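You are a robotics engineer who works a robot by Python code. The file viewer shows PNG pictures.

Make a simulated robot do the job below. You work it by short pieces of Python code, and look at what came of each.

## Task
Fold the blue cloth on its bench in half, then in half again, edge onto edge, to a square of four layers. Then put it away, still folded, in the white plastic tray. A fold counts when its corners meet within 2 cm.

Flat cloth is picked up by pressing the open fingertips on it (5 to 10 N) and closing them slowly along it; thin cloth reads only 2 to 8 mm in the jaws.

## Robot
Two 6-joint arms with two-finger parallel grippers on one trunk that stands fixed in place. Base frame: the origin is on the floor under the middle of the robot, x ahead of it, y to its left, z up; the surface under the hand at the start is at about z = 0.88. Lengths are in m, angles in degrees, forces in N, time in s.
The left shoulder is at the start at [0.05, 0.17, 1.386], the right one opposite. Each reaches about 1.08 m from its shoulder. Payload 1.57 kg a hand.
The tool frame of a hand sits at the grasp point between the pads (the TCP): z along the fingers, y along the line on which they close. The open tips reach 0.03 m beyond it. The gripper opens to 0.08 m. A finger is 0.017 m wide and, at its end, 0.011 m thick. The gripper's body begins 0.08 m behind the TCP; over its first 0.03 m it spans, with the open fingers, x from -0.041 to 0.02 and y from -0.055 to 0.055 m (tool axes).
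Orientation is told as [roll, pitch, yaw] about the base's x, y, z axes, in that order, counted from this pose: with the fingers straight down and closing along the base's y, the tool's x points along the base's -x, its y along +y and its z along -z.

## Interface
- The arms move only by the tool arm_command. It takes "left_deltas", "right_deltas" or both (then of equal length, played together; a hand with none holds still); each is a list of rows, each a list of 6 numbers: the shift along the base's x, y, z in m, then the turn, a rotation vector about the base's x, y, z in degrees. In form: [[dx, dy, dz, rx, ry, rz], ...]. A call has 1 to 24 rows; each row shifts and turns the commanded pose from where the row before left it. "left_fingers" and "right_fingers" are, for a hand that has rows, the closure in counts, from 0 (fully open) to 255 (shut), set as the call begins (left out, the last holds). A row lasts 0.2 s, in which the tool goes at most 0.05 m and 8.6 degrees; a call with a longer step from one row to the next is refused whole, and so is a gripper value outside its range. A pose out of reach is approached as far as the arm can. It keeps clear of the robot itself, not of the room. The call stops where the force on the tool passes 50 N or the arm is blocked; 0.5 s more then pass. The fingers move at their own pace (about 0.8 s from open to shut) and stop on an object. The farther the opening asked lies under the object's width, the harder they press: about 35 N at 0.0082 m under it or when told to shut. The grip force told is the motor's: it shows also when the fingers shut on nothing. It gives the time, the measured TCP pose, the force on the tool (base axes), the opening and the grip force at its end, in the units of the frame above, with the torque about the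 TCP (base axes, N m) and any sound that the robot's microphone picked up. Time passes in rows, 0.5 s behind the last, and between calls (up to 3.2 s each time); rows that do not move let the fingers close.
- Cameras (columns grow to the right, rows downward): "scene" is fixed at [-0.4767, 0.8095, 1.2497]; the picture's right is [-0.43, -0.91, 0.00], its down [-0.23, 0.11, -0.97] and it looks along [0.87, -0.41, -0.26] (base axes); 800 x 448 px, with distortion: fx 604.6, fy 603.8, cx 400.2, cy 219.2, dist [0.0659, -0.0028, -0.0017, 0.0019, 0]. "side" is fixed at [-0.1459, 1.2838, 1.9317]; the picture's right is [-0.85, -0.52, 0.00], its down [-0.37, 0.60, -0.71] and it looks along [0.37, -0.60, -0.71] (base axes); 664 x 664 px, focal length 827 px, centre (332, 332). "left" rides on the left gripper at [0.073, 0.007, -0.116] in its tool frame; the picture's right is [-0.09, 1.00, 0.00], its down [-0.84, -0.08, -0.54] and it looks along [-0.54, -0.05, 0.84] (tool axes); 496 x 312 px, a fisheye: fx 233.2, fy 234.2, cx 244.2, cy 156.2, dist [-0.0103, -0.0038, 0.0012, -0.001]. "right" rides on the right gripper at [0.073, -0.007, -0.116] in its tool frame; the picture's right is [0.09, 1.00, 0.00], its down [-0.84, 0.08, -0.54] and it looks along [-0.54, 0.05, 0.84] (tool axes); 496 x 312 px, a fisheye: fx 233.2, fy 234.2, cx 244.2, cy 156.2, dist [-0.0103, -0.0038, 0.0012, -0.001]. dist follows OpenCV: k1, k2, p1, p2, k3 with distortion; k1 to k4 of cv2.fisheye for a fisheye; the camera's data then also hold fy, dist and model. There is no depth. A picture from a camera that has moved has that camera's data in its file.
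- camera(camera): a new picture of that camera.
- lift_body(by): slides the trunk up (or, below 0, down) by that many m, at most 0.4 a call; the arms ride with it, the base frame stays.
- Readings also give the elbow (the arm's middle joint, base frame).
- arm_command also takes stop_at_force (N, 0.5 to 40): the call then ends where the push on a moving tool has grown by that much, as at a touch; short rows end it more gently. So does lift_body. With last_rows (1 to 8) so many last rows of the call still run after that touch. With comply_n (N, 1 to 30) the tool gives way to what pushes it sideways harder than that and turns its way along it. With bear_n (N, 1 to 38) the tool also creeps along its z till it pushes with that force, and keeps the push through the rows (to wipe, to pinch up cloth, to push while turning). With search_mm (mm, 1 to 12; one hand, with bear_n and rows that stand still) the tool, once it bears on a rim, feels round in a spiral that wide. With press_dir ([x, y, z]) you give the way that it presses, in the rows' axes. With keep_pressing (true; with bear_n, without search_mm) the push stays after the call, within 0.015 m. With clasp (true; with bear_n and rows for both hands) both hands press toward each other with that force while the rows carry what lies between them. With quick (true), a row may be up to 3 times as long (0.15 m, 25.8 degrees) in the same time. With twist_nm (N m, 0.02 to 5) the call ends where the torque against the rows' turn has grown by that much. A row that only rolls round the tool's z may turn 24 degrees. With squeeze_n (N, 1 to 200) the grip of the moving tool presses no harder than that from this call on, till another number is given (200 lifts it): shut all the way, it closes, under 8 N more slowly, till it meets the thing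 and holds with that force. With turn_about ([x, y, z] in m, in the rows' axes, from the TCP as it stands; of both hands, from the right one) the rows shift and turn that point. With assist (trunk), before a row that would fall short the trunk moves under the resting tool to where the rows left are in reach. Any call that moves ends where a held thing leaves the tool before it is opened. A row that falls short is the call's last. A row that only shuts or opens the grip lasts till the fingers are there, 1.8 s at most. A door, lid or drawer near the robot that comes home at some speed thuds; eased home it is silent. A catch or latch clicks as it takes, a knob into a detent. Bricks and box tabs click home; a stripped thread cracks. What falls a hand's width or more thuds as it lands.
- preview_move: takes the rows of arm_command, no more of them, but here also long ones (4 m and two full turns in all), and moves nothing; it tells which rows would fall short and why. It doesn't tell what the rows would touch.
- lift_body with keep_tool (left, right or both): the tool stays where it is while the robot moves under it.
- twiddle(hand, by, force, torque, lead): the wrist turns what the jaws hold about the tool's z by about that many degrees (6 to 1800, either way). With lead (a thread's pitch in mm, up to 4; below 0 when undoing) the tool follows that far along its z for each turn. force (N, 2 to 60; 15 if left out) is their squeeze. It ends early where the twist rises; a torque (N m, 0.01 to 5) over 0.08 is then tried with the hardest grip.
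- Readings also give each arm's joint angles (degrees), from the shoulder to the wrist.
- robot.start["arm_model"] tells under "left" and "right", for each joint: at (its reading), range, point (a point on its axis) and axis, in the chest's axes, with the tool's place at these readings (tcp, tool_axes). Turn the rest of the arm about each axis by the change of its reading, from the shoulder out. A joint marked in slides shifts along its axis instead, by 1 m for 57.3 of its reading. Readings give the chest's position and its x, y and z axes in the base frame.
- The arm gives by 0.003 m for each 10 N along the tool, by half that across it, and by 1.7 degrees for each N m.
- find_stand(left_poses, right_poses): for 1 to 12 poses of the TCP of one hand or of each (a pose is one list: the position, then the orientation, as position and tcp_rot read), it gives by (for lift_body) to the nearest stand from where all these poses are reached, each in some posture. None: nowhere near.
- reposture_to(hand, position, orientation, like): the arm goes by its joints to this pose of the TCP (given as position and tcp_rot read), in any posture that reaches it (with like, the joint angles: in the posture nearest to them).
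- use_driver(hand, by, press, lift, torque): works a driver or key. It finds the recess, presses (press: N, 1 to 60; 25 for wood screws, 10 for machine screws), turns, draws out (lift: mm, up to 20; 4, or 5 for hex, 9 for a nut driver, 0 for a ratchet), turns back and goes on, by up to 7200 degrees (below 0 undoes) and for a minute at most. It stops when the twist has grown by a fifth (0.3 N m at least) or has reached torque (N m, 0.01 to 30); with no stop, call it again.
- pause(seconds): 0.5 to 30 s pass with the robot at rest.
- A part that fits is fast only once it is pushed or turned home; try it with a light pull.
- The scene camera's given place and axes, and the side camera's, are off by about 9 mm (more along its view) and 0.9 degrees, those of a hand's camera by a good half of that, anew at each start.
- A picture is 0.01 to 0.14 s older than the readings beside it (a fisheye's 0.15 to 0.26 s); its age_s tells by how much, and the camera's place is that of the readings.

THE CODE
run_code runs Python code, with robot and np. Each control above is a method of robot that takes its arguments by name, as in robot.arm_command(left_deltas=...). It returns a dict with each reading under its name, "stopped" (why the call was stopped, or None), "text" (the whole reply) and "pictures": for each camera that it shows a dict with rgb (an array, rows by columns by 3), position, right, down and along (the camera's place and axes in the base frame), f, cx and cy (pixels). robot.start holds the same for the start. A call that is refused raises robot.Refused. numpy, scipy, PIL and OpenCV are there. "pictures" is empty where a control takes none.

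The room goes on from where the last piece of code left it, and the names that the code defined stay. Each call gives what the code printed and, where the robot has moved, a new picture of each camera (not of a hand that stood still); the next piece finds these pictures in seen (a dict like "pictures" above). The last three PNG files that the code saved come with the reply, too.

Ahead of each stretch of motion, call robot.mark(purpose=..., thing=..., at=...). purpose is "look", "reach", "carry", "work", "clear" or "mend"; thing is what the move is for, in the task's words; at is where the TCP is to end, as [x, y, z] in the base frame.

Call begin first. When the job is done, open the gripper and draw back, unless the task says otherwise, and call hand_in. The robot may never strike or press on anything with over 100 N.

Request:
begin()

```text
The code runs in /workdir/runs/start0.
time_s: 0.0
left_position: [0.7933, 0.1707, 1.1631]
left_tcp_rot: [0.0, 0.1, 0.0]
left_contact_force: [-0.3, 0.0, -0.1]
left_wrist_torque: [0.02, -0.01, -0.02]
left_opening: 0.0797
left_finger_force: 0.0
left_joint angles: [0.0, 0.0, 8.5, 11.1, 0.0, -90.0, 0.0]
left_elbow: [0.6949, 0.1706, 1.3849]
right_position: [0.718, 0.0453, 1.1644]
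right_tcp_rot: [0.0, 0.1, 0.1]
right_contact_force: [0.6, -1.2, -0.1]
right_wrist_torque: [-0.03, -0.02, 0.02]
right_opening: 0.0796
right_finger_force: 0.1
right_joint angles: [-17.9, 0.0, 7.6, 9.6, 0.0, -90.0, 17.9]
right_elbow: [0.6238, 0.0151, 1.3874]
trunk travel left (down, up): [-0.891, 0.079]
chest position: [0.002, 0.0002, 1.3843]
chest axes: [[1.0, 0.0, -0.0017], [0.0, 1.0, -0.0003], [0.0017, 0.0003, 1.0]]
at 0 s; pictures: scene, right, left, side
```

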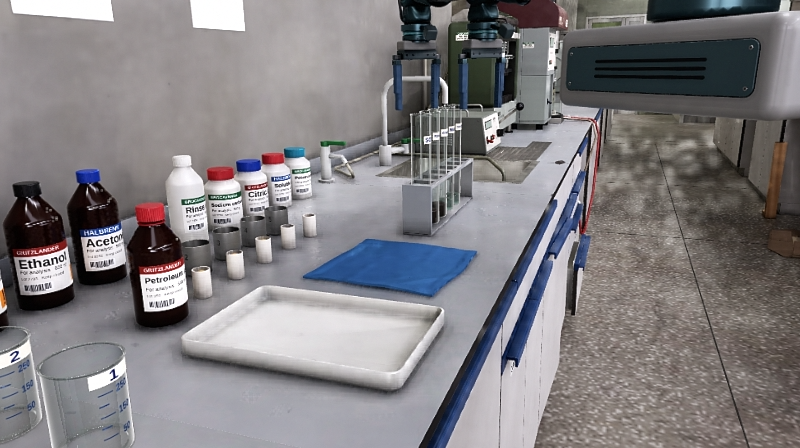

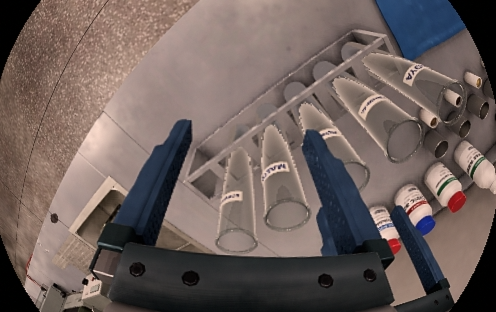

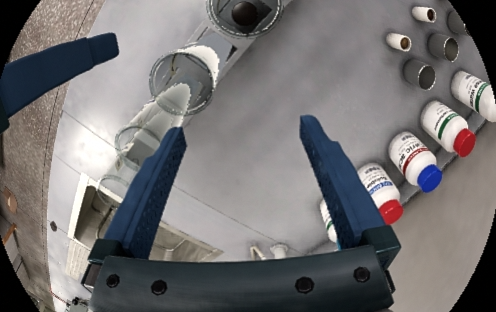

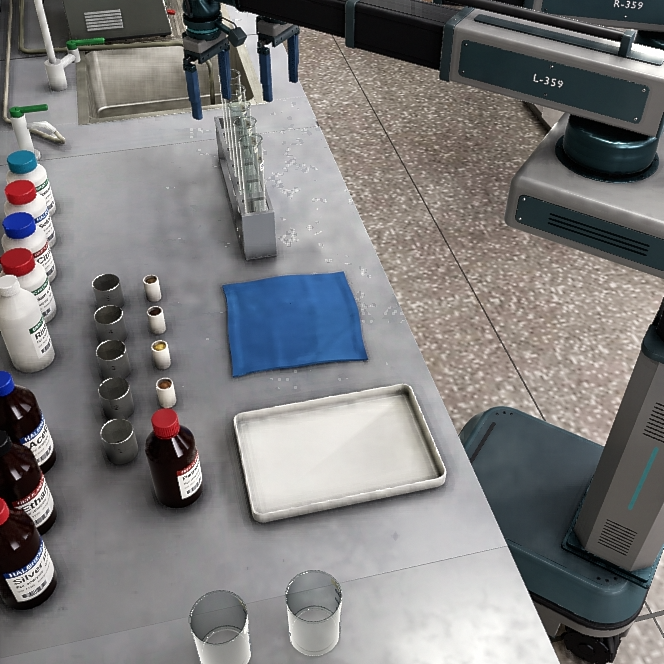

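```python
import cv2, numpy as np
from PIL import Image
S=robot.start
print(S.keys())
for k,v in S['pictures'].items():
    print(k,{a:(b if a!='rgb' else b.shape) for a,b in v.items()})
print(S['arm_model'])
def up(img,box,s,name):
    x0,y0,x1,y1=box
    im=Image.fromarray(img).crop(box).resize(((x1-x0)*s,(y1-y0)*s),Image.BICUBIC); im.save(name)
up(S['pictures']['side']['rgb'],(190,230,470,540),4,'a.png')
up(S['pictures']['scene']['rgb'],(160,160,520,410),4,'b.png')
```

```text
dict_keys(['stopped', 'text', 'time_s', 'left_position', 'left_tcp_rot', 'left_contact_force', 'left_wrist_torque', 'left_opening', 'left_finger_force', 'left_joint angles', 'left_elbow', 'right_position', 'right_tcp_rot', 'right_contact_force', 'right_wrist_torque', 'right_opening', 'right_finger_force', 'right_joint angles', 'right_elbow', 'trunk travel left (down, up)', 'chest position', 'chest axes', 'pictures', 'arm_model'])
scene {'position': array([-0.4767,  0.8095,  1.2497]), 'right': array([-0.4252, -0.9051,  0.    ]), 'down': array([-0.2349,  0.1103, -0.9657]), 'along': array([ 0.8741, -0.4106, -0.2595]), 'f': 604.6, 'cx': 400.2, 'cy': 219.2, 'fy': 603.8, 'dist': array([ 0.0659, -0.0028, -0.0017,  0.0019,  0.    ]), 'model': 'radial', 'age_s': 0.114, 'rgb': (448, 800, 3)}
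right {'position': array([0.6437, 0.039 , 1.2803]), 'right': array([-9.270e-02,  9.957e-01,  9.000e-04]), 'down': array([0.8376, 0.0775, 0.5408]), 'along': array([ 0.5384,  0.0508, -0.8412]), 'f': 233.2, 'cx': 244.2, 'cy': 156.2, 'fy': 234.2, 'dist': array([-0.0103, -0.0038,  0.0012, -0.001 ]), 'model': 'fisheye', 'age_s': 0.181, 'rgb': (312, 496, 3)}
left {'position': array([0.7207, 0.1761, 1.2794]), 'right': array([ 9.140e-02,  9.958e-01, -4.000e-04]), 'down': array([ 0.837 , -0.0766,  0.5418]), 'along': array([ 0.5395, -0.0498, -0.8405]), 'f': 233.2, 'cx': 244.2, 'cy': 156.2, 'fy': 234.2, 'dist': array([-0.0103, -0.0038,  0.0012, -0.001 ]), 'model': 'fisheye', 'age_s': 0.192, 'rgb': (312, 496, 3)}
side {'position': array([-0.1459,  1.2838,  1.9317]), 'right': array([-0.8533, -0.5214,  0.    ]), 'down': array([-0.3683,  0.6028, -0.7078]), 'along': array([ 0.369 , -0.604 , -0.7064]), 'f': 826.6, 'cx': 332.0, 'cy': 332.0, 'age_s': 0.063, 'rgb': (664, 664, 3)}
{'left': {'at': [0.0, 0.01, 8.47, 11.1, -0.01, -89.96, 0.03], 'range': [[-107.0, 107.0], [0.0, 0.0], [0.0, 14.0], [0.0, 14.0], [-164.0, 164.0], [-115.0, 115.0], [-172.0, 172.0]], 'point': [[0.0479, 0.1696, -0.1091], [0.0477, 0.1695, 0.0009], [0.4755, 0.1695, 0.0016], [0.6893, 0.1695, 0.0019], [0.6893, 0.1695, 0.0019], [0.7893, 0.1695, 0.0021], [0.7895, 0.1695, -0.0629]], 'axis': [[-0.0017, -0.0003, 1.0], [0.0, 0.0, 0.0], [1.0, -0.0001, 0.0017], [1.0, -0.0001, 0.0017], [-1.0, 0.0001, -0.0017], [-0.0001, -1.0, -0.0005], [-0.0023, -0.0005, 1.0]], 'slides': [False, False, True, True, False, False, False], 'tcp': [0.7898, 0.1696, -0.2179], 'tool_axes': [[-1.0, -0.0004, -0.0024], [-0.0004, 1.0, 0.0005], [0.0023, 0.0005, -1.0]]}, 'right': {'at': [-17.9, 0.01, 7.59, 9.64, -0.02, -89.97, 17.9], 'range': [[-107.0, 107.0], [0.0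, 0.0], [0.0, 14.0], [0.0, 14.0], [-164.0, 164.0], [-115.0, 115.0], [-172.0, 172.0]], 'point': [[0.0479, -0.1704, -0.1093], [0.0477, -0.1705, 0.0007], [0.4403, -0.0437, 0.0014], [0.6194, 0.0142, 0.0018], [0.6194, 0.0142, 0.0018], [0.7146, 0.0449, 0.0019], [0.7147, 0.0449, -0.0631]], 'axis': [[0.0017, 0.0003, -1.0], [0.0, 0.0, 0.0], [0.9516, 0.3073, 0.0017], [0.9516, 0.3073, 0.0017], [0.9516, 0.3073, 0.0017], [0.3073, -0.9516, 0.0005], [0.0023, 0.0002, -1.0]], 'slides': [False, False, True, True, False, False, False], 'tcp': [0.7151, 0.0449, -0.2181], 'tool_axes': [[-1.0, 0.0, -0.0023], [0.0, 1.0, 0.0002], [0.0023, 0.0002, -1.0]]}}
at 0 s; pictures: a.png, b.png
```

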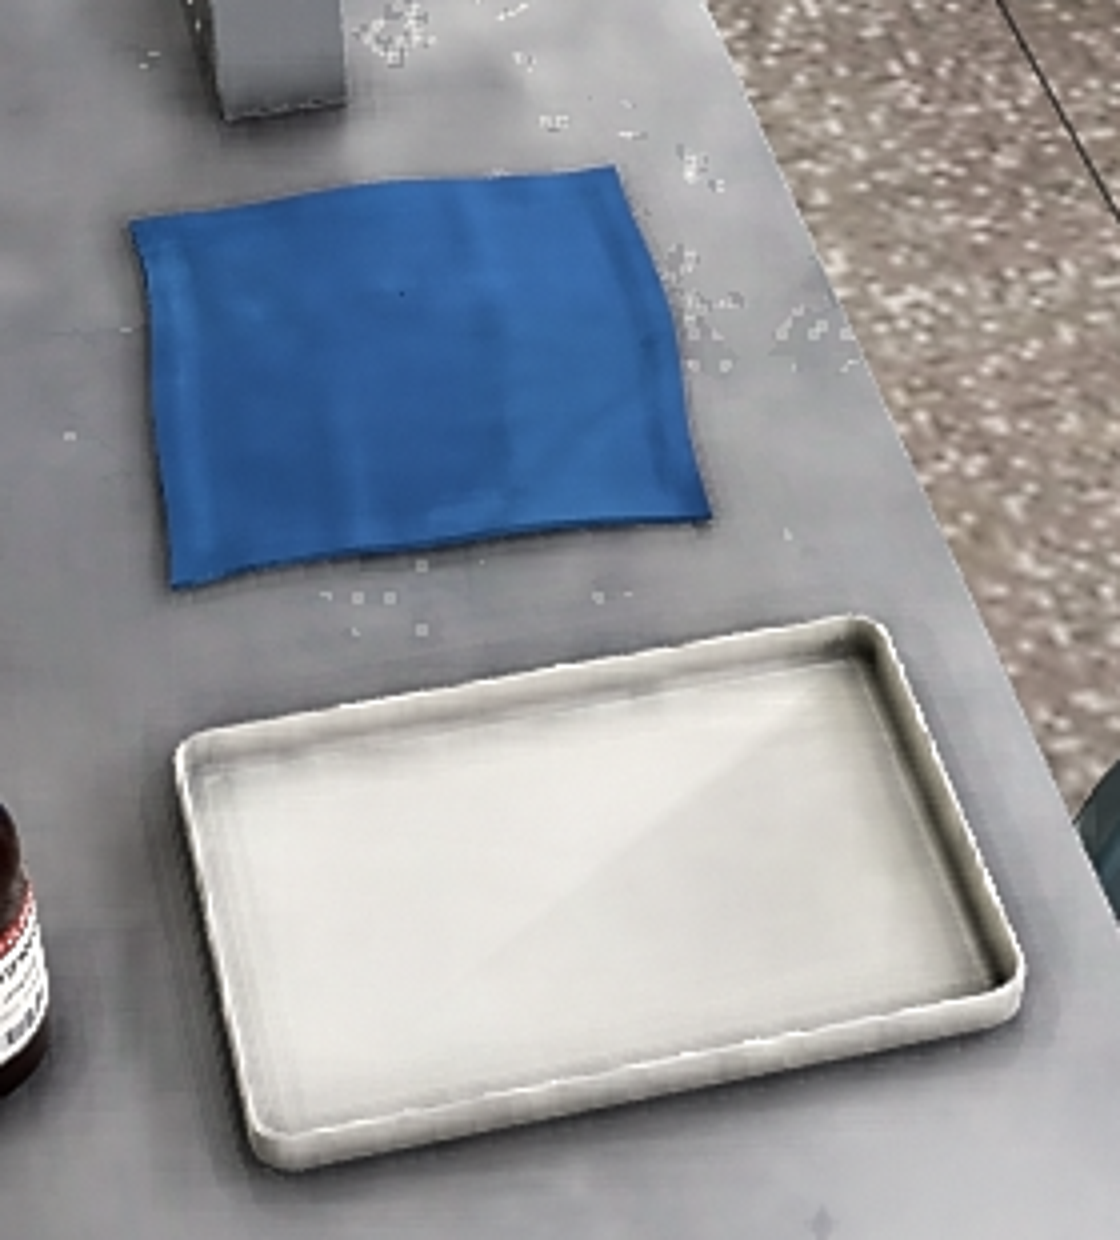

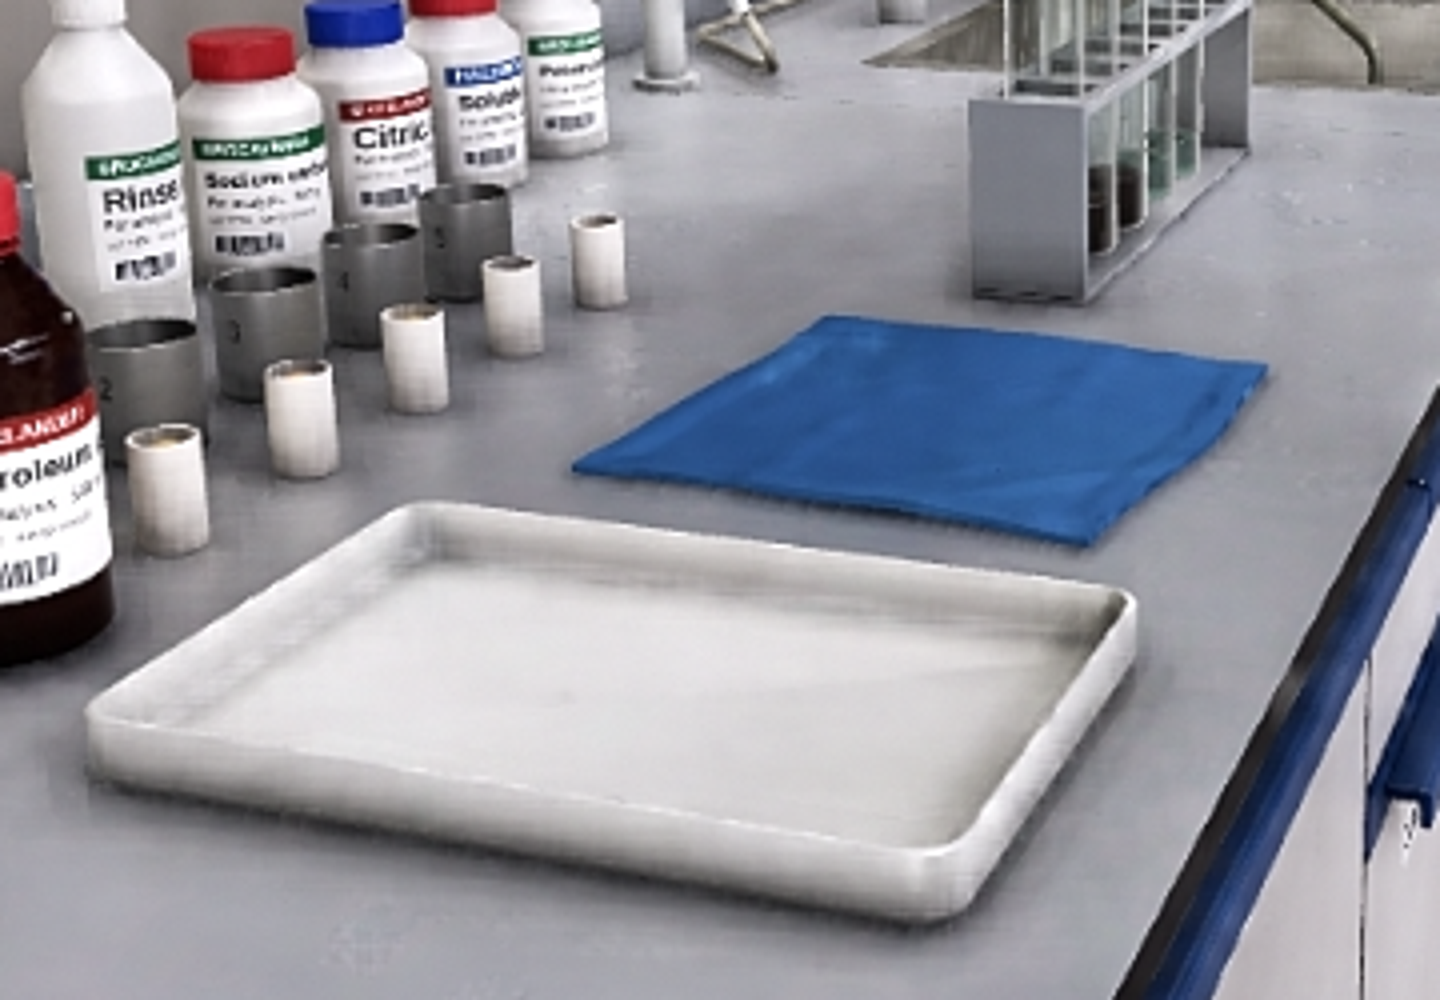

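```python
def ray(c,u,v):
    fx=c['f']; fy=c.get('fy',fx)
    K=np.array([[fx,0,c['cx']],[0,fy,c['cy']],[0,0,1.]])
    p=np.array([[[u,v]]],float)
    m=c.get('model')
    if m=='fisheye': q=cv2.fisheye.undistortPoints(p,K,np.array(c['dist'],float))[0,0]
    elif m=='radial': q=cv2.undistortPoints(p,K,np.array(c['dist'],float))[0,0]
    else: q=np.array([(u-c['cx'])/fx,(v-c['cy'])/fy])
    d=q[0]*np.array(c['right'])+q[1]*np.array(c['down'])+np.array(c['along'])
    return np.array(c['position'],float),d/np.linalg.norm(d)
def onz(c,u,v,z):
    o,d=ray(c,u,v); return o+d*(z-o[2])/d[2]
def proj(c,P):
    P=np.atleast_2d(np.array(P,float))-np.array(c['position'])
    X=np.stack([P@np.array(c['right']),P@np.array(c['down']),P@np.array(c['along'])],1)
    fx=c['f']; fy=c.get('fy',fx)
    K=np.array([[fx,0,c['cx']],[0,fy,c['cy']],[0,0,1.]])
    m=c.get('model')
    if m=='fisheye':
        r=np.hypot(X[:,0],X[:,1]); th=np.arctan2(r,X[:,2]); k=c['dist']
        td=th*(1+k[0]*th**2+k[1]*th**4+k[2]*th**6+k[3]*th**8)
        return np.stack([fx*td*X[:,0]/r+c['cx'],fy*td*X[:,1]/r+c['cy']],1)
    D=np.array(c['dist'],float) if m=='radial' else np.zeros(5)
    return cv2.projectPoints(X,np.zeros(3),np.zeros(3),K,D)[0][:,0]
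def tri(obs):
    A=np.zeros((3,3));b=np.zeros(3);rs=[]
    for c,u,v in obs:
        o,d=ray(c,u,v);M=np.eye(3)-np.outer(d,d);A+=M;b+=M@o;rs.append((o,M))
    P=np.linalg.solve(A,b)
    return P,[round(float(np.linalg.norm(M@(P-o))),4) for o,M in rs]
np.set_printoptions(precision=4,suppress=True)
sd=S['pictures']['side'];sc=S['pictures']['scene']
fa=lambda x,y:(190+x/4-0.5,230+y/4-0.5)
fb=lambda x,y:(160+x/4-0.5,160+y/4-0.5)
pts={'c_far_rack':((130,221),(826,316)),'c_near_rack':((615,166),(1268,365)),'c_near_tray':((712,517),(1090,545)),'c_far_tray':((172,588),(572,468)),
'rackL':((224,121),(973,298)),'rackR':((347,104),(1086,303)),
't1':((181,746),(412,503)),'t2':((875,618),(1132,592)),'t3':((1022,982),(950,850)),'t4':((262,1133),(88,712))}
for k,(a,b) in pts.items():
    P,e=tri([(sd,*fa(*a)),(sc,*fb(*b))])
    print(k,P,e,onz(sd,*fa(*a),0.88),onz(sc,*fb(*b),0.88))
up(S['pictures']['right']['rgb'],(248,0,496,200),5,'a.png')
up(S['pictures']['side']['rgb'],(150,0,350,280),4,'b.png')
up(S['pictures']['scene']['rgb'],(360,0,560,250),4,'c.png')
```

```text
c_far_rack [0.6574 0.3657 0.874 ] [0.011, 0.011] [0.6494 0.3851 0.88  ] [0.6572 0.3564 0.88  ]
c_near_rack [0.4747 0.2105 0.8783] [0.0129, 0.0129] [0.4724 0.2298 0.88  ] [0.4875 0.1905 0.88  ]
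c_near_tray [0.3202 0.3888 0.8736] [0.0113, 0.0113] [0.3162 0.4086 0.88  ] [0.3192 0.3795 0.88  ]
c_far_tray [0.5006 0.5478 0.8717] [0.0096, 0.0096] [0.4924 0.5651 0.88  ] [0.4926 0.542  0.88  ]
rackL [0.6648 0.2771 0.8705] [0.0115, 0.0115] [0.6544 0.3013 0.88  ] [0.6546 0.272  0.88  ]
rackR [0.6173 0.2347 0.8739] [0.0134, 0.0134] [0.61   0.2588 0.88  ] [0.6203 0.2212 0.88  ]
t1 [0.4334 0.6311 0.8933] [0.0089, 0.0089] [0.4378 0.6333 0.88  ] [0.4807 0.6141 0.88  ]
t2 [0.2223 0.4244 0.8983] [0.0112, 0.0112] [0.2282 0.4236 0.88  ] [0.271  0.3871 0.88  ]
t3 [0.0912 0.556  0.8942] [0.0108, 0.0108] [0.0935 0.5593 0.88  ] [0.1237 0.5319 0.88  ]
t4 [0.3014 0.7643 0.891 ] [0.0069, 0.0069] [0.3035 0.7665 0.88  ] [0.3341 0.7563 0.88  ]
at 0 s; pictures: a.png, b.png, c.png
```

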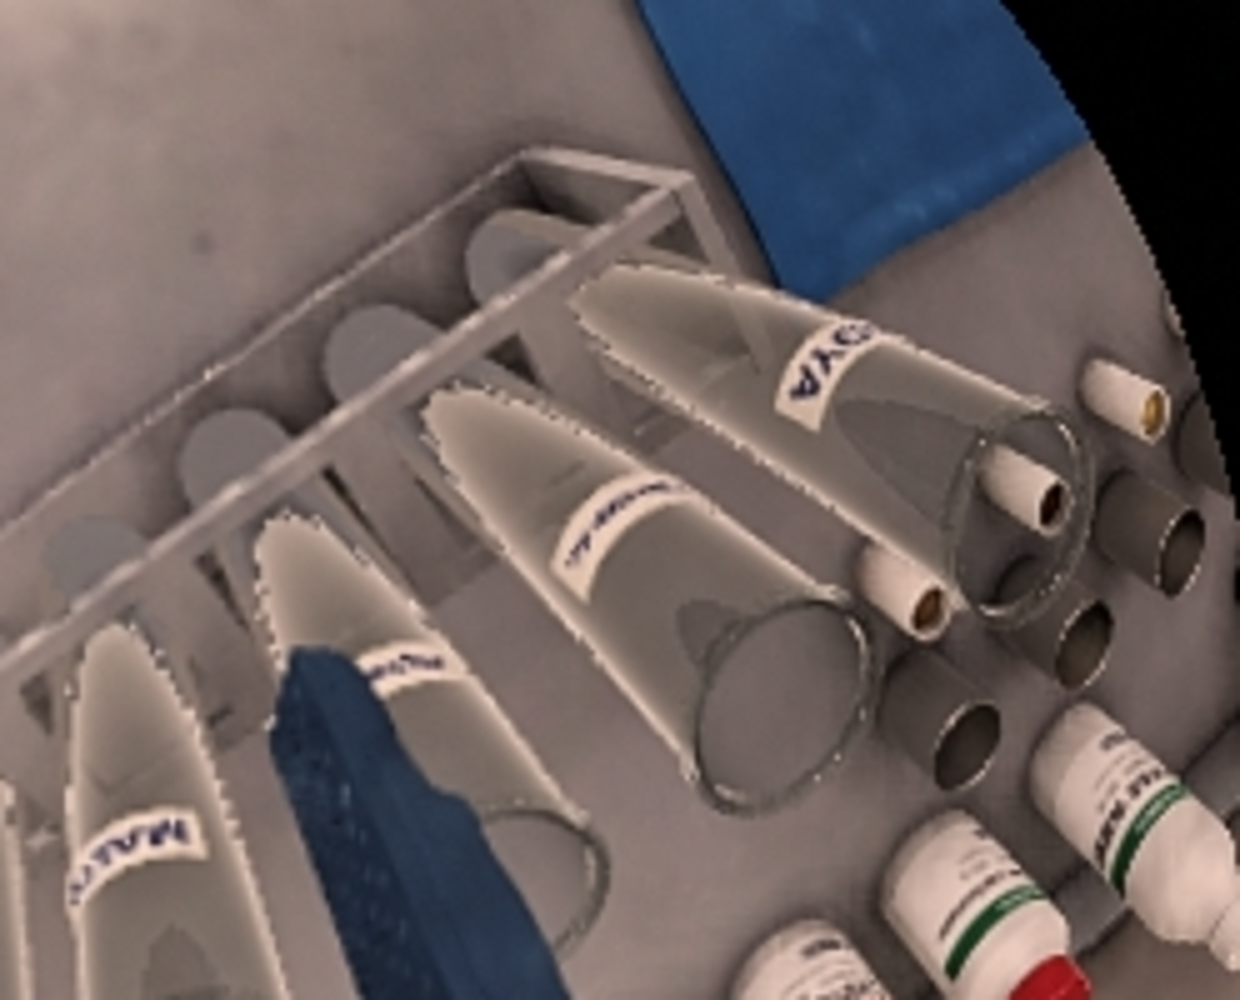

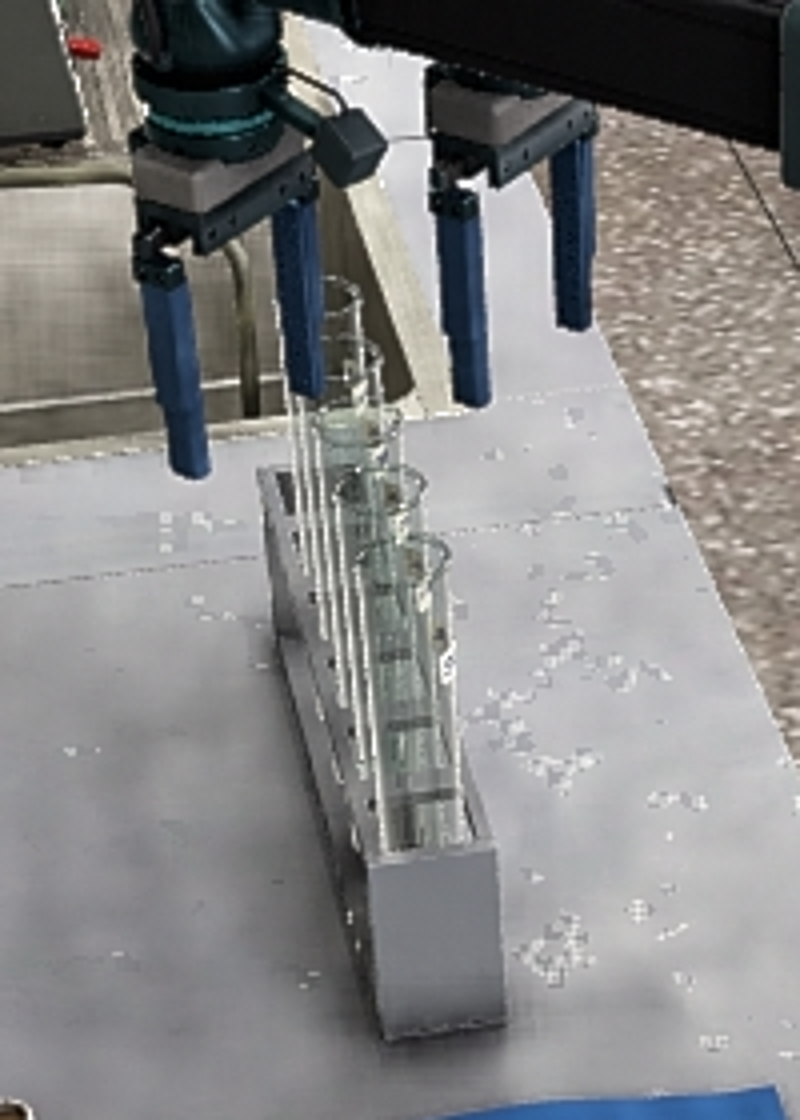

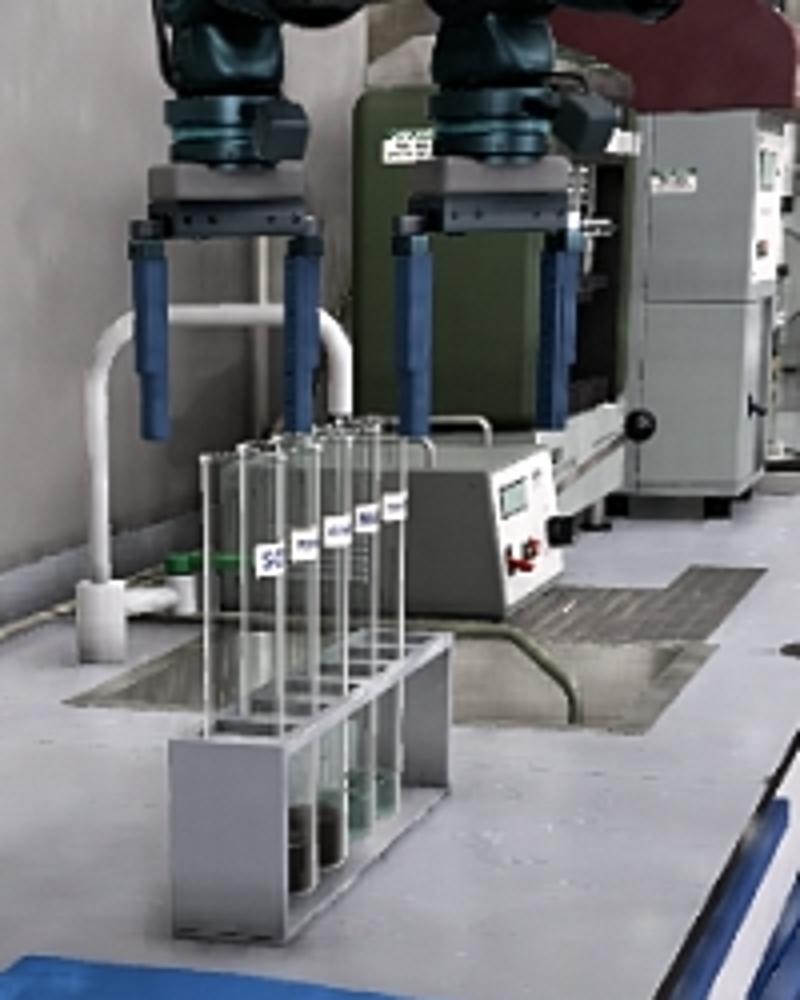

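```python
from scipy.optimize import least_squares
from scipy.spatial.transform import Rotation as Rot
def adj(c,p):
    c2=dict(c);R=Rot.from_rotvec(np.radians(p[3:6])).as_matrix()
    c2['position']=np.array(c['position'])+p[:3]
    for k in('right','down','along'): c2[k]=R@np.array(c[k])
    return c2
fs=lambda x,y:(150+x/4-0.5,y/4-0.5)
fc=lambda x,y:(360+x/4-0.5,y/4-0.5)
L=np.array(S['left_position']);Rr=np.array(S['right_position'])
known=[]
for P,s,a,b in[(L,1,(190,470),(155,438)),(L,-1,(307,391),(298,432)),(Rr,1,(472,400),(415,434)),(Rr,-1,(574,324),(552,428))]:
    Q=P+[0,s*0.0455,-0.03]
    known.append(('side',Q,fs(*a)));known.append(('scene',Q,fc(*b)))
    print(proj(sd,Q),fs(*a),proj(sc,Q),fc(*b))
common={k:(fa(*a),fb(*b)) for k,(a,b) in pts.items() if k[0]!='t'}
common['rtopL']=(fs(372,862),fc(169,741));common['rtopR']=(fs(496,848),fc(286,745))
common['tube1']=(fs(402,558),fc(243,456))
plane={'c_far_rack':0.002,'c_near_rack':0.002,'c_near_tray':0.002,'c_far_tray':0.002,'rackL':0,'rackR':0}
def ba(known,common,plane,zt0=0.88,zs=0.005):
    keys=list(common)
    x0=np.concatenate([np.zeros(12),[zt0]]+[tri([(sd,*common[k][0]),(sc,*common[k][1])])[0] for k in keys])
    def res(x):
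        cs={'side':adj(sd,x[:6]),'scene':adj(sc,x[6:12])}
        r=[x[:3]/0.007,x[3:6]/0.6,x[6:9]/0.007,x[9:12]/0.6,[(x[12]-zt0)/zs]]
        for n,Q,uv in known: r.append((proj(cs[n],Q)[0]-uv)/0.8)
        for i,k in enumerate(keys):
            P=x[13+3*i:16+3*i]
            r.append((proj(cs['side'],P)[0]-common[k][0])/0.7);r.append((proj(cs['scene'],P)[0]-common[k][1])/0.7)
            if k in plane:r.append([(P[2]-x[12]-plane[k])/0.002])
        return np.concatenate(r)
    o=least_squares(res,x0);x=o.x
    print('cost',o.cost,'side',x[:6],'scene',x[6:12],'zt',x[12])
    for i,k in enumerate(keys):print(k,x[13+3*i:16+3*i])
    return x
x=ba(known,common,plane)
SD=adj(sd,x[:6]);SC=adj(sc,x[6:12])
for k,(a,b) in pts.items():
    print(k,*tri([(SD,*fa(*a)),(SC,*fb(*b))]))
```

```text
[[201.9288 106.5779]] (197.0, 117.0) [[398.92   109.2844]] (398.25, 109.0)
[[230.7208  86.1165]] (226.25, 97.25) [[434.1085 107.839 ]] (434.0, 107.5)
[[272.6132  88.0346]] (267.5, 99.5) [[463.4183 109.124 ]] (463.25, 108.0)
[[298.2442  68.7688]] (293.0, 80.5) [[497.4169 107.5677]] (497.5, 106.5)
cost 5.4636431412062745 side [-0.0024  0.0014  0.003  -0.82    0.0151 -0.1086] scene [ 0.0034 -0.0026 -0.0005  0.4843 -0.2156 -0.0488] zt 0.8797864342820044
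c_far_rack [0.6557 0.3581 0.8819]
c_near_rack [0.4771 0.1994 0.8828]
c_near_tray [0.318  0.3823 0.8816]
c_far_tray [0.4955 0.5421 0.8816]
rackL [0.6636 0.2692 0.8788]
rackR [0.6185 0.2249 0.88  ]
rtopL [0.663  0.2693 0.9881]
rtopR [0.6201 0.2246 0.9877]
tube1 [0.6632 0.2272 1.1337]
c_far_rack [0.6554 0.3583 0.8821] [0.0002, 0.0002]
c_near_rack [0.4761 0.2004 0.8839] [0.0001, 0.0001]
c_near_tray [0.318  0.3823 0.8815] [0.0001, 0.0001]
c_far_tray [0.4955 0.5421 0.8816] [0.0001, 0.0001]
rackL [0.6645 0.2685 0.8778] [0.0006, 0.0006]
rackR [0.6182 0.2252 0.8803] [0.001, 0.001]
t1 [0.4277 0.6256 0.9035] [0.0002, 0.0002]
t2 [0.2201 0.4182 0.9061] [0.0002, 0.0002]
t3 [0.0871 0.5516 0.9042] [0.001, 0.001]
t4 [0.2945 0.7586 0.9024] [0.0004, 0.0004]
at 0 s; pictures: none, as the robot has not moved
```

```python
ZT=0.880
O=np.array([0.4864,0.3706]);ang=np.radians(41.4)
U=np.array([np.cos(ang),np.sin(ang)]);V=np.array([-np.sin(ang),np.cos(ang)])
def W(u,v,z=ZT): return np.array([*(O+u*U+v*V),z])
def UV(P): P=np.array(P); return np.array([(P[:2]-O)@U,(P[:2]-O)@V,P[2]])
def top(c,ur=(-0.2,0.2),vr=(-0.2,0.2),z=ZT+0.002,ppm=2500,name=None,grid=0.02,gain=None):
    # picture: up = +u, left = +v
    us=np.arange(ur[1],ur[0],-1/ppm);vs=np.arange(vr[1],vr[0],-1/ppm)
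    uu,vv=np.meshgrid(us,vs,indexing='ij')
    P=np.stack([O[0]+uu*U[0]+vv*V[0],O[1]+uu*U[1]+vv*V[1],np.full_like(uu,z)],-1).reshape(-1,3)
    if c.get('model')=='radial':
        Q=P-np.array(c['position']);X=Q@np.array(c['right'])/(Q@np.array(c['along']));Y=Q@np.array(c['down'])/(Q@np.array(c['along']))
        k=c['dist'];r2=X*X+Y*Y;f=1+k[0]*r2+k[1]*r2*r2
        px=np.stack([c['f']*(X*f+2*k[2]*X*Y+k[3]*(r2+2*X*X))+c['cx'],c['fy']*(Y*f+k[2]*(r2+2*Y*Y)+2*k[3]*X*Y)+c['cy']],1)
    elif c.get('model')=='fisheye': px=proj(c,P)
    else:
        Q=P-np.array(c['position']);d=Q@np.array(c['along'])
        px=np.stack([c['f']*(Q@np.array(c['right']))/d+c['cx'],c['f']*(Q@np.array(c['down']))/d+c['cy']],1)
    px=px.reshape(*uu.shape,2).astype(np.float32)
    im=cv2.remap(np.ascontiguousarray(c['rgb']),px[...,0],px[...,1],cv2.INTER_CUBIC)
    if gain: im=np.clip(im.astype(float)*gain,0,255).astype(np.uint8)
    if grid:
        for a in np.arange(np.ceil(ur[0]/grid)*grid,ur[1],grid):
            y=int(round((ur[1]-a)*ppm));cv2.putText(im,'%d'%round(a*100),(0,y+4),0,0.4,(255,255,0),1)
            for b in np.arange(np.ceil(vr[0]/grid)*grid,vr[1],grid):
                xx=int(round((vr[1]-b)*ppm));cv2.circle(im,(xx,y),1,(255,255,0),-1)
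        for b in np.arange(np.ceil(vr[0]/grid)*grid,vr[1],grid):
            xx=int(round((vr[1]-b)*ppm));cv2.putText(im,'%d'%round(b*100),(xx-8,12),0,0.4,(255,255,0),1)
    if name: Image.fromarray(im).save(name)
    return im
top(SD,(-0.35,0.45),(-0.5,0.55),ppm=1200,name='a.png',grid=0.05)
top(SD,(-0.16,0.16),(-0.16,0.16),ppm=3000,name='b.png',gain=1.4)
print(UV([0.05,0.17,0]),UV([0.05,-0.17,0]),UV(L),UV(Rr))
def pv(**k):
    try:
        r=robot.preview_move(**k);print(r['text'])
    except robot.Refused as e: print('REF',e)
pv(left_deltas=[[0,0,-0.1,0,0,0]])
pv(left_deltas=[[0,0,-0.03,0,0,0]],right_deltas=[[0,0,-0.03,0,0,0]])
pv(left_deltas=[[0,0,-0.25,0,0,0]],right_deltas=[[0,0,-0.25,0,0,0]])
pv(left_deltas=[[0,0,0.05,0,0,0]],right_deltas=[[0,0,0.05,0,0,0]])
```

```text
[-0.46    0.1381  0.    ] [-0.6849 -0.1169  0.    ] [ 0.098  -0.3529  1.1631] [-0.0414 -0.3972  1.1644]
left hand would fall short: row 1 (row 1: the arm can't take that pose from this posture; short by 0.099 m and 0.0 degrees; the last pose is in reach with the trunk moved by -0.1 m; with assist the robot looks for a place from which the rows are in reach)
left hand would fall short: row 1 (row 1: the arm can't take that pose from this posture; short by 0.03 m and 0.0 degrees; no clear posture reaches the last pose from here; with assist the robot looks for a place from which the rows are in reach)
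right hand would fall short: row 1 (row 1: the arm can't take that pose from this posture; short by 0.03 m and 0.0 degrees; no clear posture reaches the last pose from here; with assist the robot looks for a place from which the rows are in reach)
left hand would fall short: row 1 (row 1: the arm can't take that pose from this posture; short by 0.249 m and 0.0 degrees; the last pose is in reach with the trunk moved by -0.25 m; with assist the robot looks for a place from which the rows are in reach)
right hand would fall short: row 1 (row 1: the arm can't take that pose from this posture; short by 0.249 m and 0.0 degrees; the last pose is in reach with the trunk moved by -0.25 m; with assist the robot looks for a place from which the rows are in reach)
left hand would fall short: row 1 (row 1: the arm can't take that pose from this posture; short by 0.051 m and 0.0 degrees; the last pose is in reach with the trunk moved by 0.05 m; with assist the robot looks for a place from which the rows are in reach)
right hand would fall short: row 1 (row 1: the arm can't take that pose from this posture; short by 0.051 m and 0.0 degrees; the last pose is in reach with the trunk moved by 0.05 m; with assist the robot looks for a place from which the rows are in reach)
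at 0 s; pictures: scene, side, a.png, b.png
```

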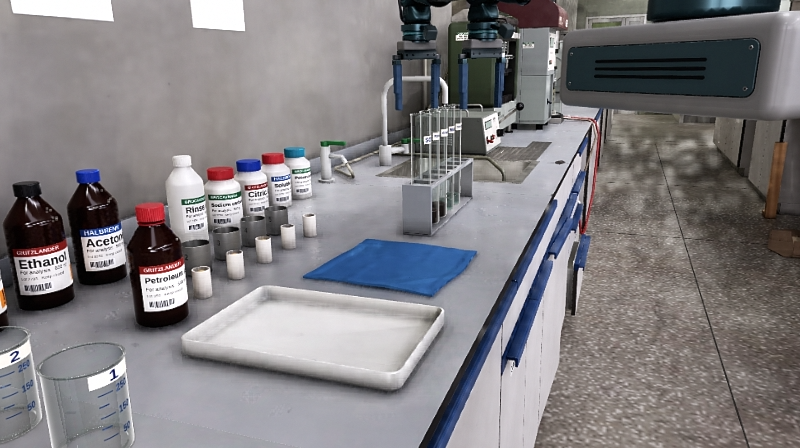

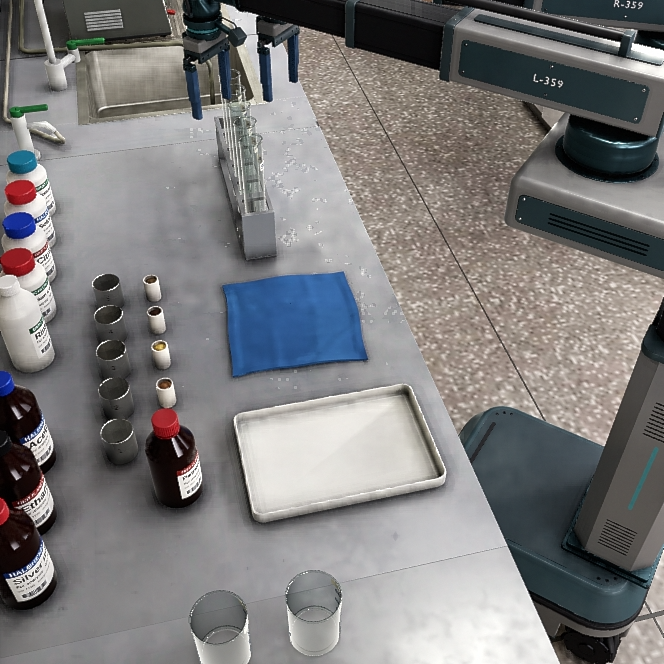

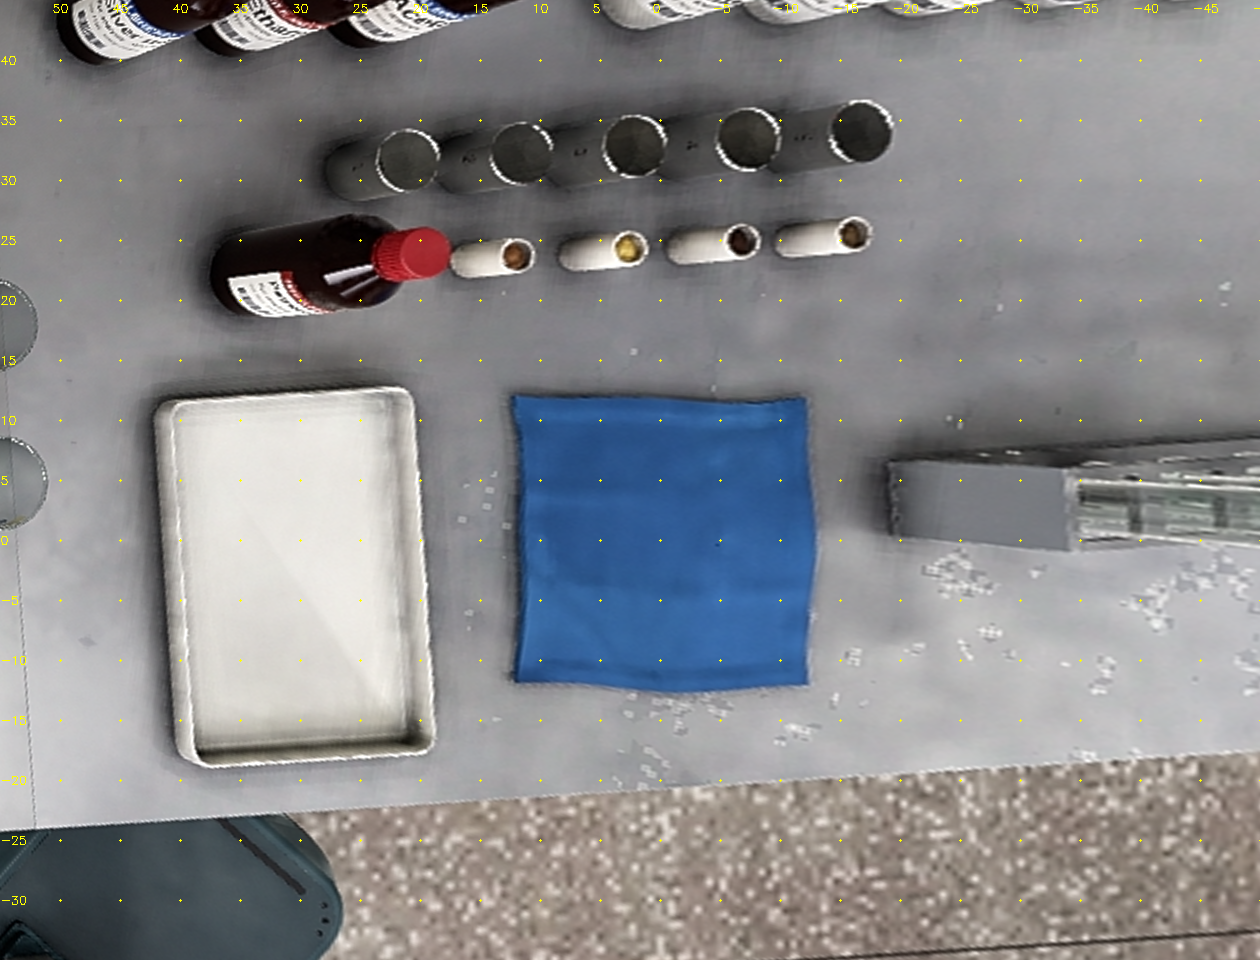

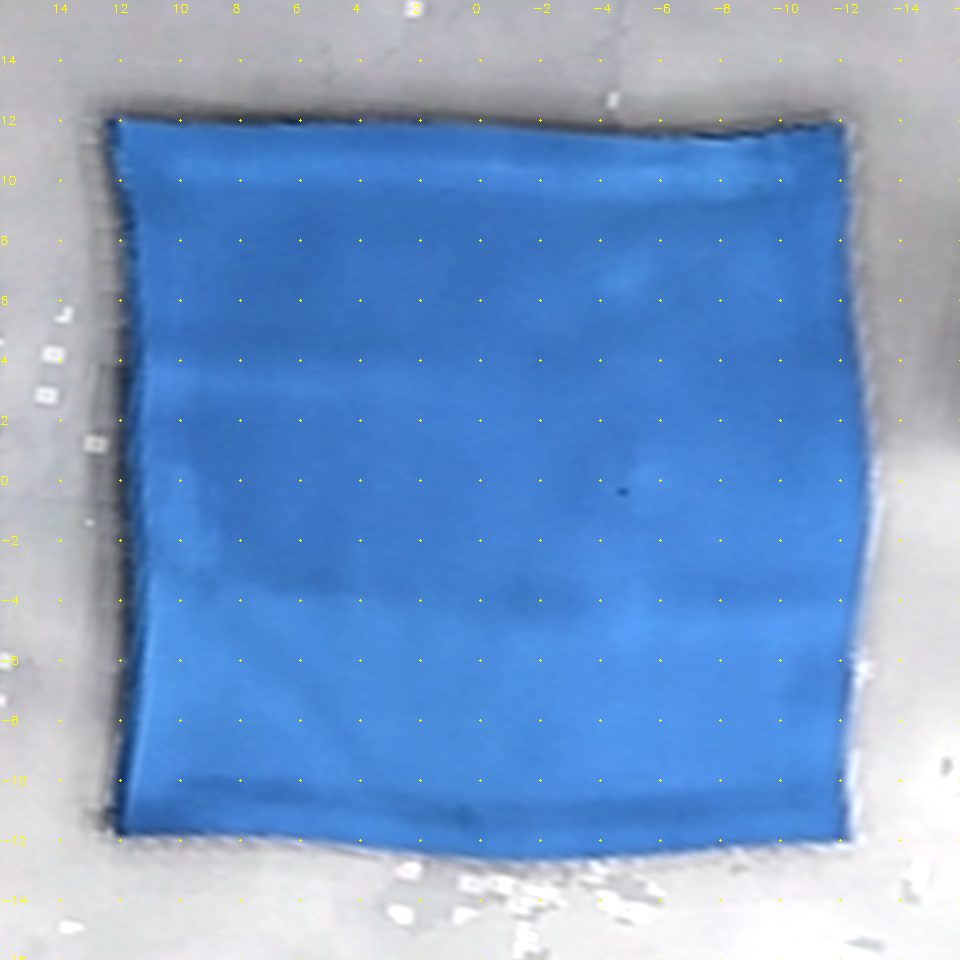

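```python
R0=np.diag([-1.,1,-1])
def Rof(rpy): return Rot.from_euler('xyz',rpy,degrees=True)
state=dict(S)
def upd(r):
    global state
    state={**state,**r}
    return r
def show(r):
    print('stopped:',r.get('stopped'),'t',r.get('time_s'),'chest z',r.get('chest position',[0,0,0])[2])
    for h in('left','right'):
        if h+'_position' in r:
            print(h,'uvz',UV(r[h+'_position']),'rot',r[h+'_tcp_rot'],'F',r[h+'_contact_force'],'T',r[h+'_wrist_torque'],'open',r[h+'_opening'],'gf',r[h+'_finger_force'],'q',r[h+'_joint angles'])
def ease(n):
    t=np.linspace(0,1,n+1); return 0.5*(t+ (0.5-0.5*np.cos(np.pi*t)))
def line(h,P,rpy,n):
    p0=np.array(state[h+'_position']);r0=Rof(state[h+'_tcp_rot'])
    d=np.array(P)-p0;rv=np.degrees((Rof(rpy)*r0.inv()).as_rotvec())
    s=np.diff(ease(n))
    return [list(map(float,[*(d*k),*(rv*k)])) for k in s]
YAW=41.4-90
zl=state['left_position'][2];zr=state['right_position'][2]
ld=line('left',W(0.090,0.096,zl),[0,0,YAW],13);rd=line('right',W(0.089,-0.096,zr),[0,0,YAW],13)
pv(left_deltas=ld,right_deltas=rd)
# chest box and arm size
for nm,a,b in[('box corner',(507,222),(560,103)),]:
    print(nm,*tri([(SD,*a),(SC,*b)]),UV(tri([(SD,*a),(SC,*b)])[0]))
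print(robot.find_stand(left_poses=[[*W(0.09,0.096,0.912),0,0,YAW]],right_poses=[[*W(0.089,-0.096,0.912),0,0,YAW]])['text'])
print(robot.find_stand(left_poses=[[*W(-0.06,0.096,0.912),0,0,YAW]],right_poses=[[*W(-0.06,-0.096,0.912),0,0,YAW]])['text'])
```

```text
every row is in reach
box corner [0.1439 0.2935 1.1909] [0.0022, 0.0022] [-0.3079  0.1687  1.1909]
by: None
by: None
at 0 s; pictures: scene, side
```

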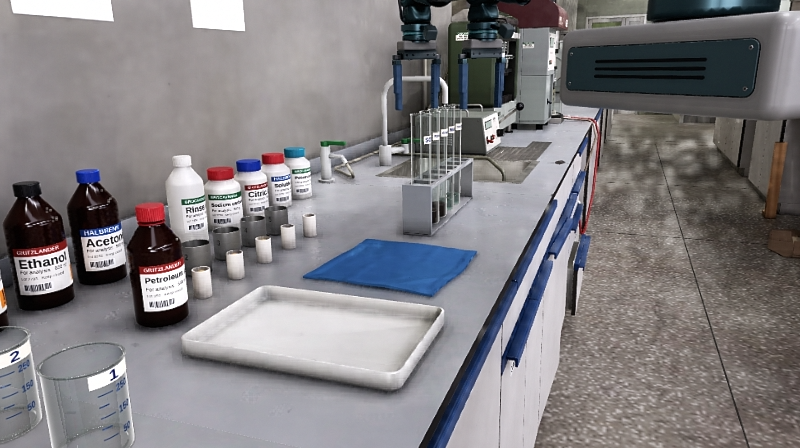

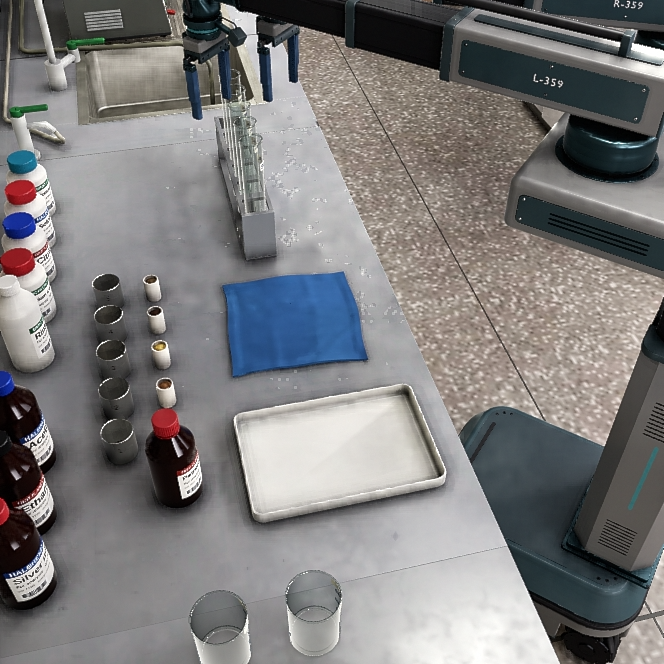

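```python
print(robot.find_stand(left_poses=[[*W(0.09,0.096,zl-0.25),0,0,YAW]],right_poses=[[*W(0.089,-0.096,zr-0.25),0,0,YAW]])['text'])
robot.mark(purpose='reach',thing='blue cloth, far corners',at=list(map(float,W(0.09,0.096,0.912))))
r=upd(robot.lift_body(by=0.04));show(r)
zl=state['left_position'][2];zr=state['right_position'][2]
ld=line('left',W(0.090,0.096,zl),[0,0,YAW],13);rd=line('right',W(0.089,-0.096,zr),[0,0,YAW],13)
r=upd(robot.arm_command(left_deltas=ld,right_deltas=rd,left_fingers=134,right_fingers=134));show(r)
```

```text
by: None
stopped: None t 1.1 chest z 1.4239
left uvz [ 0.0979 -0.3532  1.2031] rot [0.0, 0.1, 0.0] F [-0.1, 1.0, -0.1] T [-0.02, 0.0, -0.02] open 0.0797 gf 0.1 q [0.0, 0.0, 8.5, 11.1, 0.0, -90.0, 0.0]
right uvz [-0.0405 -0.3987  1.2037] rot [0.0, 0.1, 0.1] F [0.0, 0.9, -0.3] T [0.04, 0.0, -0.01] open 0.0796 gf 0.1 q [-17.9, 0.0, 7.6, 9.6, 0.0, -90.0, 17.9]
stopped: None t 4.9 chest z 1.4251
left uvz [0.0874 0.0988 1.2038] rot [-0.1, -0.1, -48.5] F [0.1, 1.3, 0.2] T [0.02, -0.04, 0.03] open 0.0374 gf 0.0 q [37.1, 0.0, 3.0, 5.4, 0.0, -90.0, -85.7]
right uvz [ 0.0905 -0.095   1.2034] rot [-0.2, -0.1, -48.5] F [0.9, 0.0, -0.2] T [-0.01, 0.0, -0.04] open 0.0384 gf 0.0 q [-43.1, 0.0, 9.8, 11.6, -0.2, -90.1, 91.6]
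at 5 s; pictures: scene, right, left, side
```

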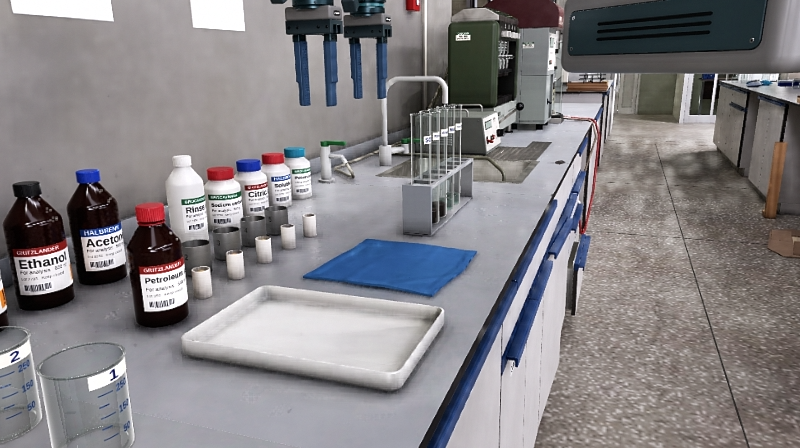

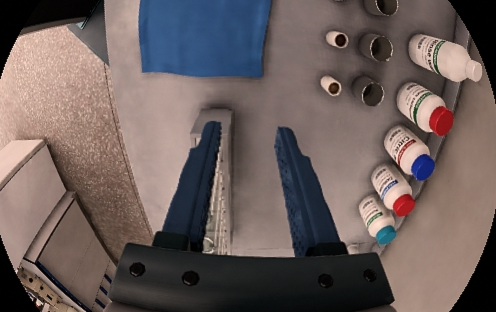

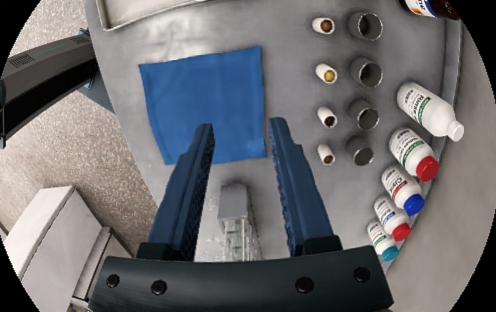

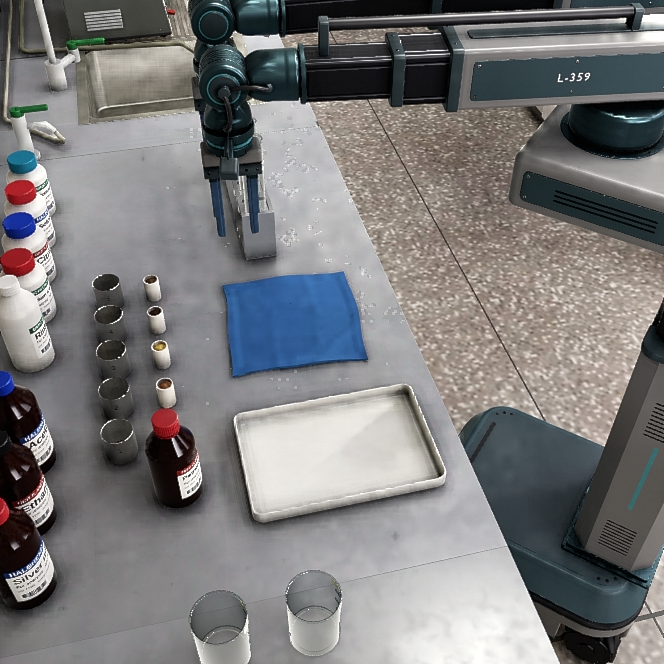

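```python
P1={k:dict(v) for k,v in seen.items()}
r=upd(robot.lift_body(by=-0.25));show(r)
```

```text
stopped: None t 8.3 chest z 1.1759
left uvz [0.0884 0.0971 0.9536] rot [-0.2, -0.1, -48.5] F [0.8, -0.4, 0.1] T [-0.02, -0.03, -0.03] open 0.0374 gf 0.0 q [37.1, 0.0, 3.0, 5.4, 0.0, -90.0, -85.6]
right uvz [ 0.09   -0.0942  0.9551] rot [-0.2, -0.1, -48.5] F [0.1, -0.2, 0.0] T [0.0, -0.01, 0.01] open 0.0384 gf 0.0 q [-43.2, 0.0, 9.8, 11.6, -0.2, -90.1, 91.7]
at 8 s; pictures: scene, right, left, side
```

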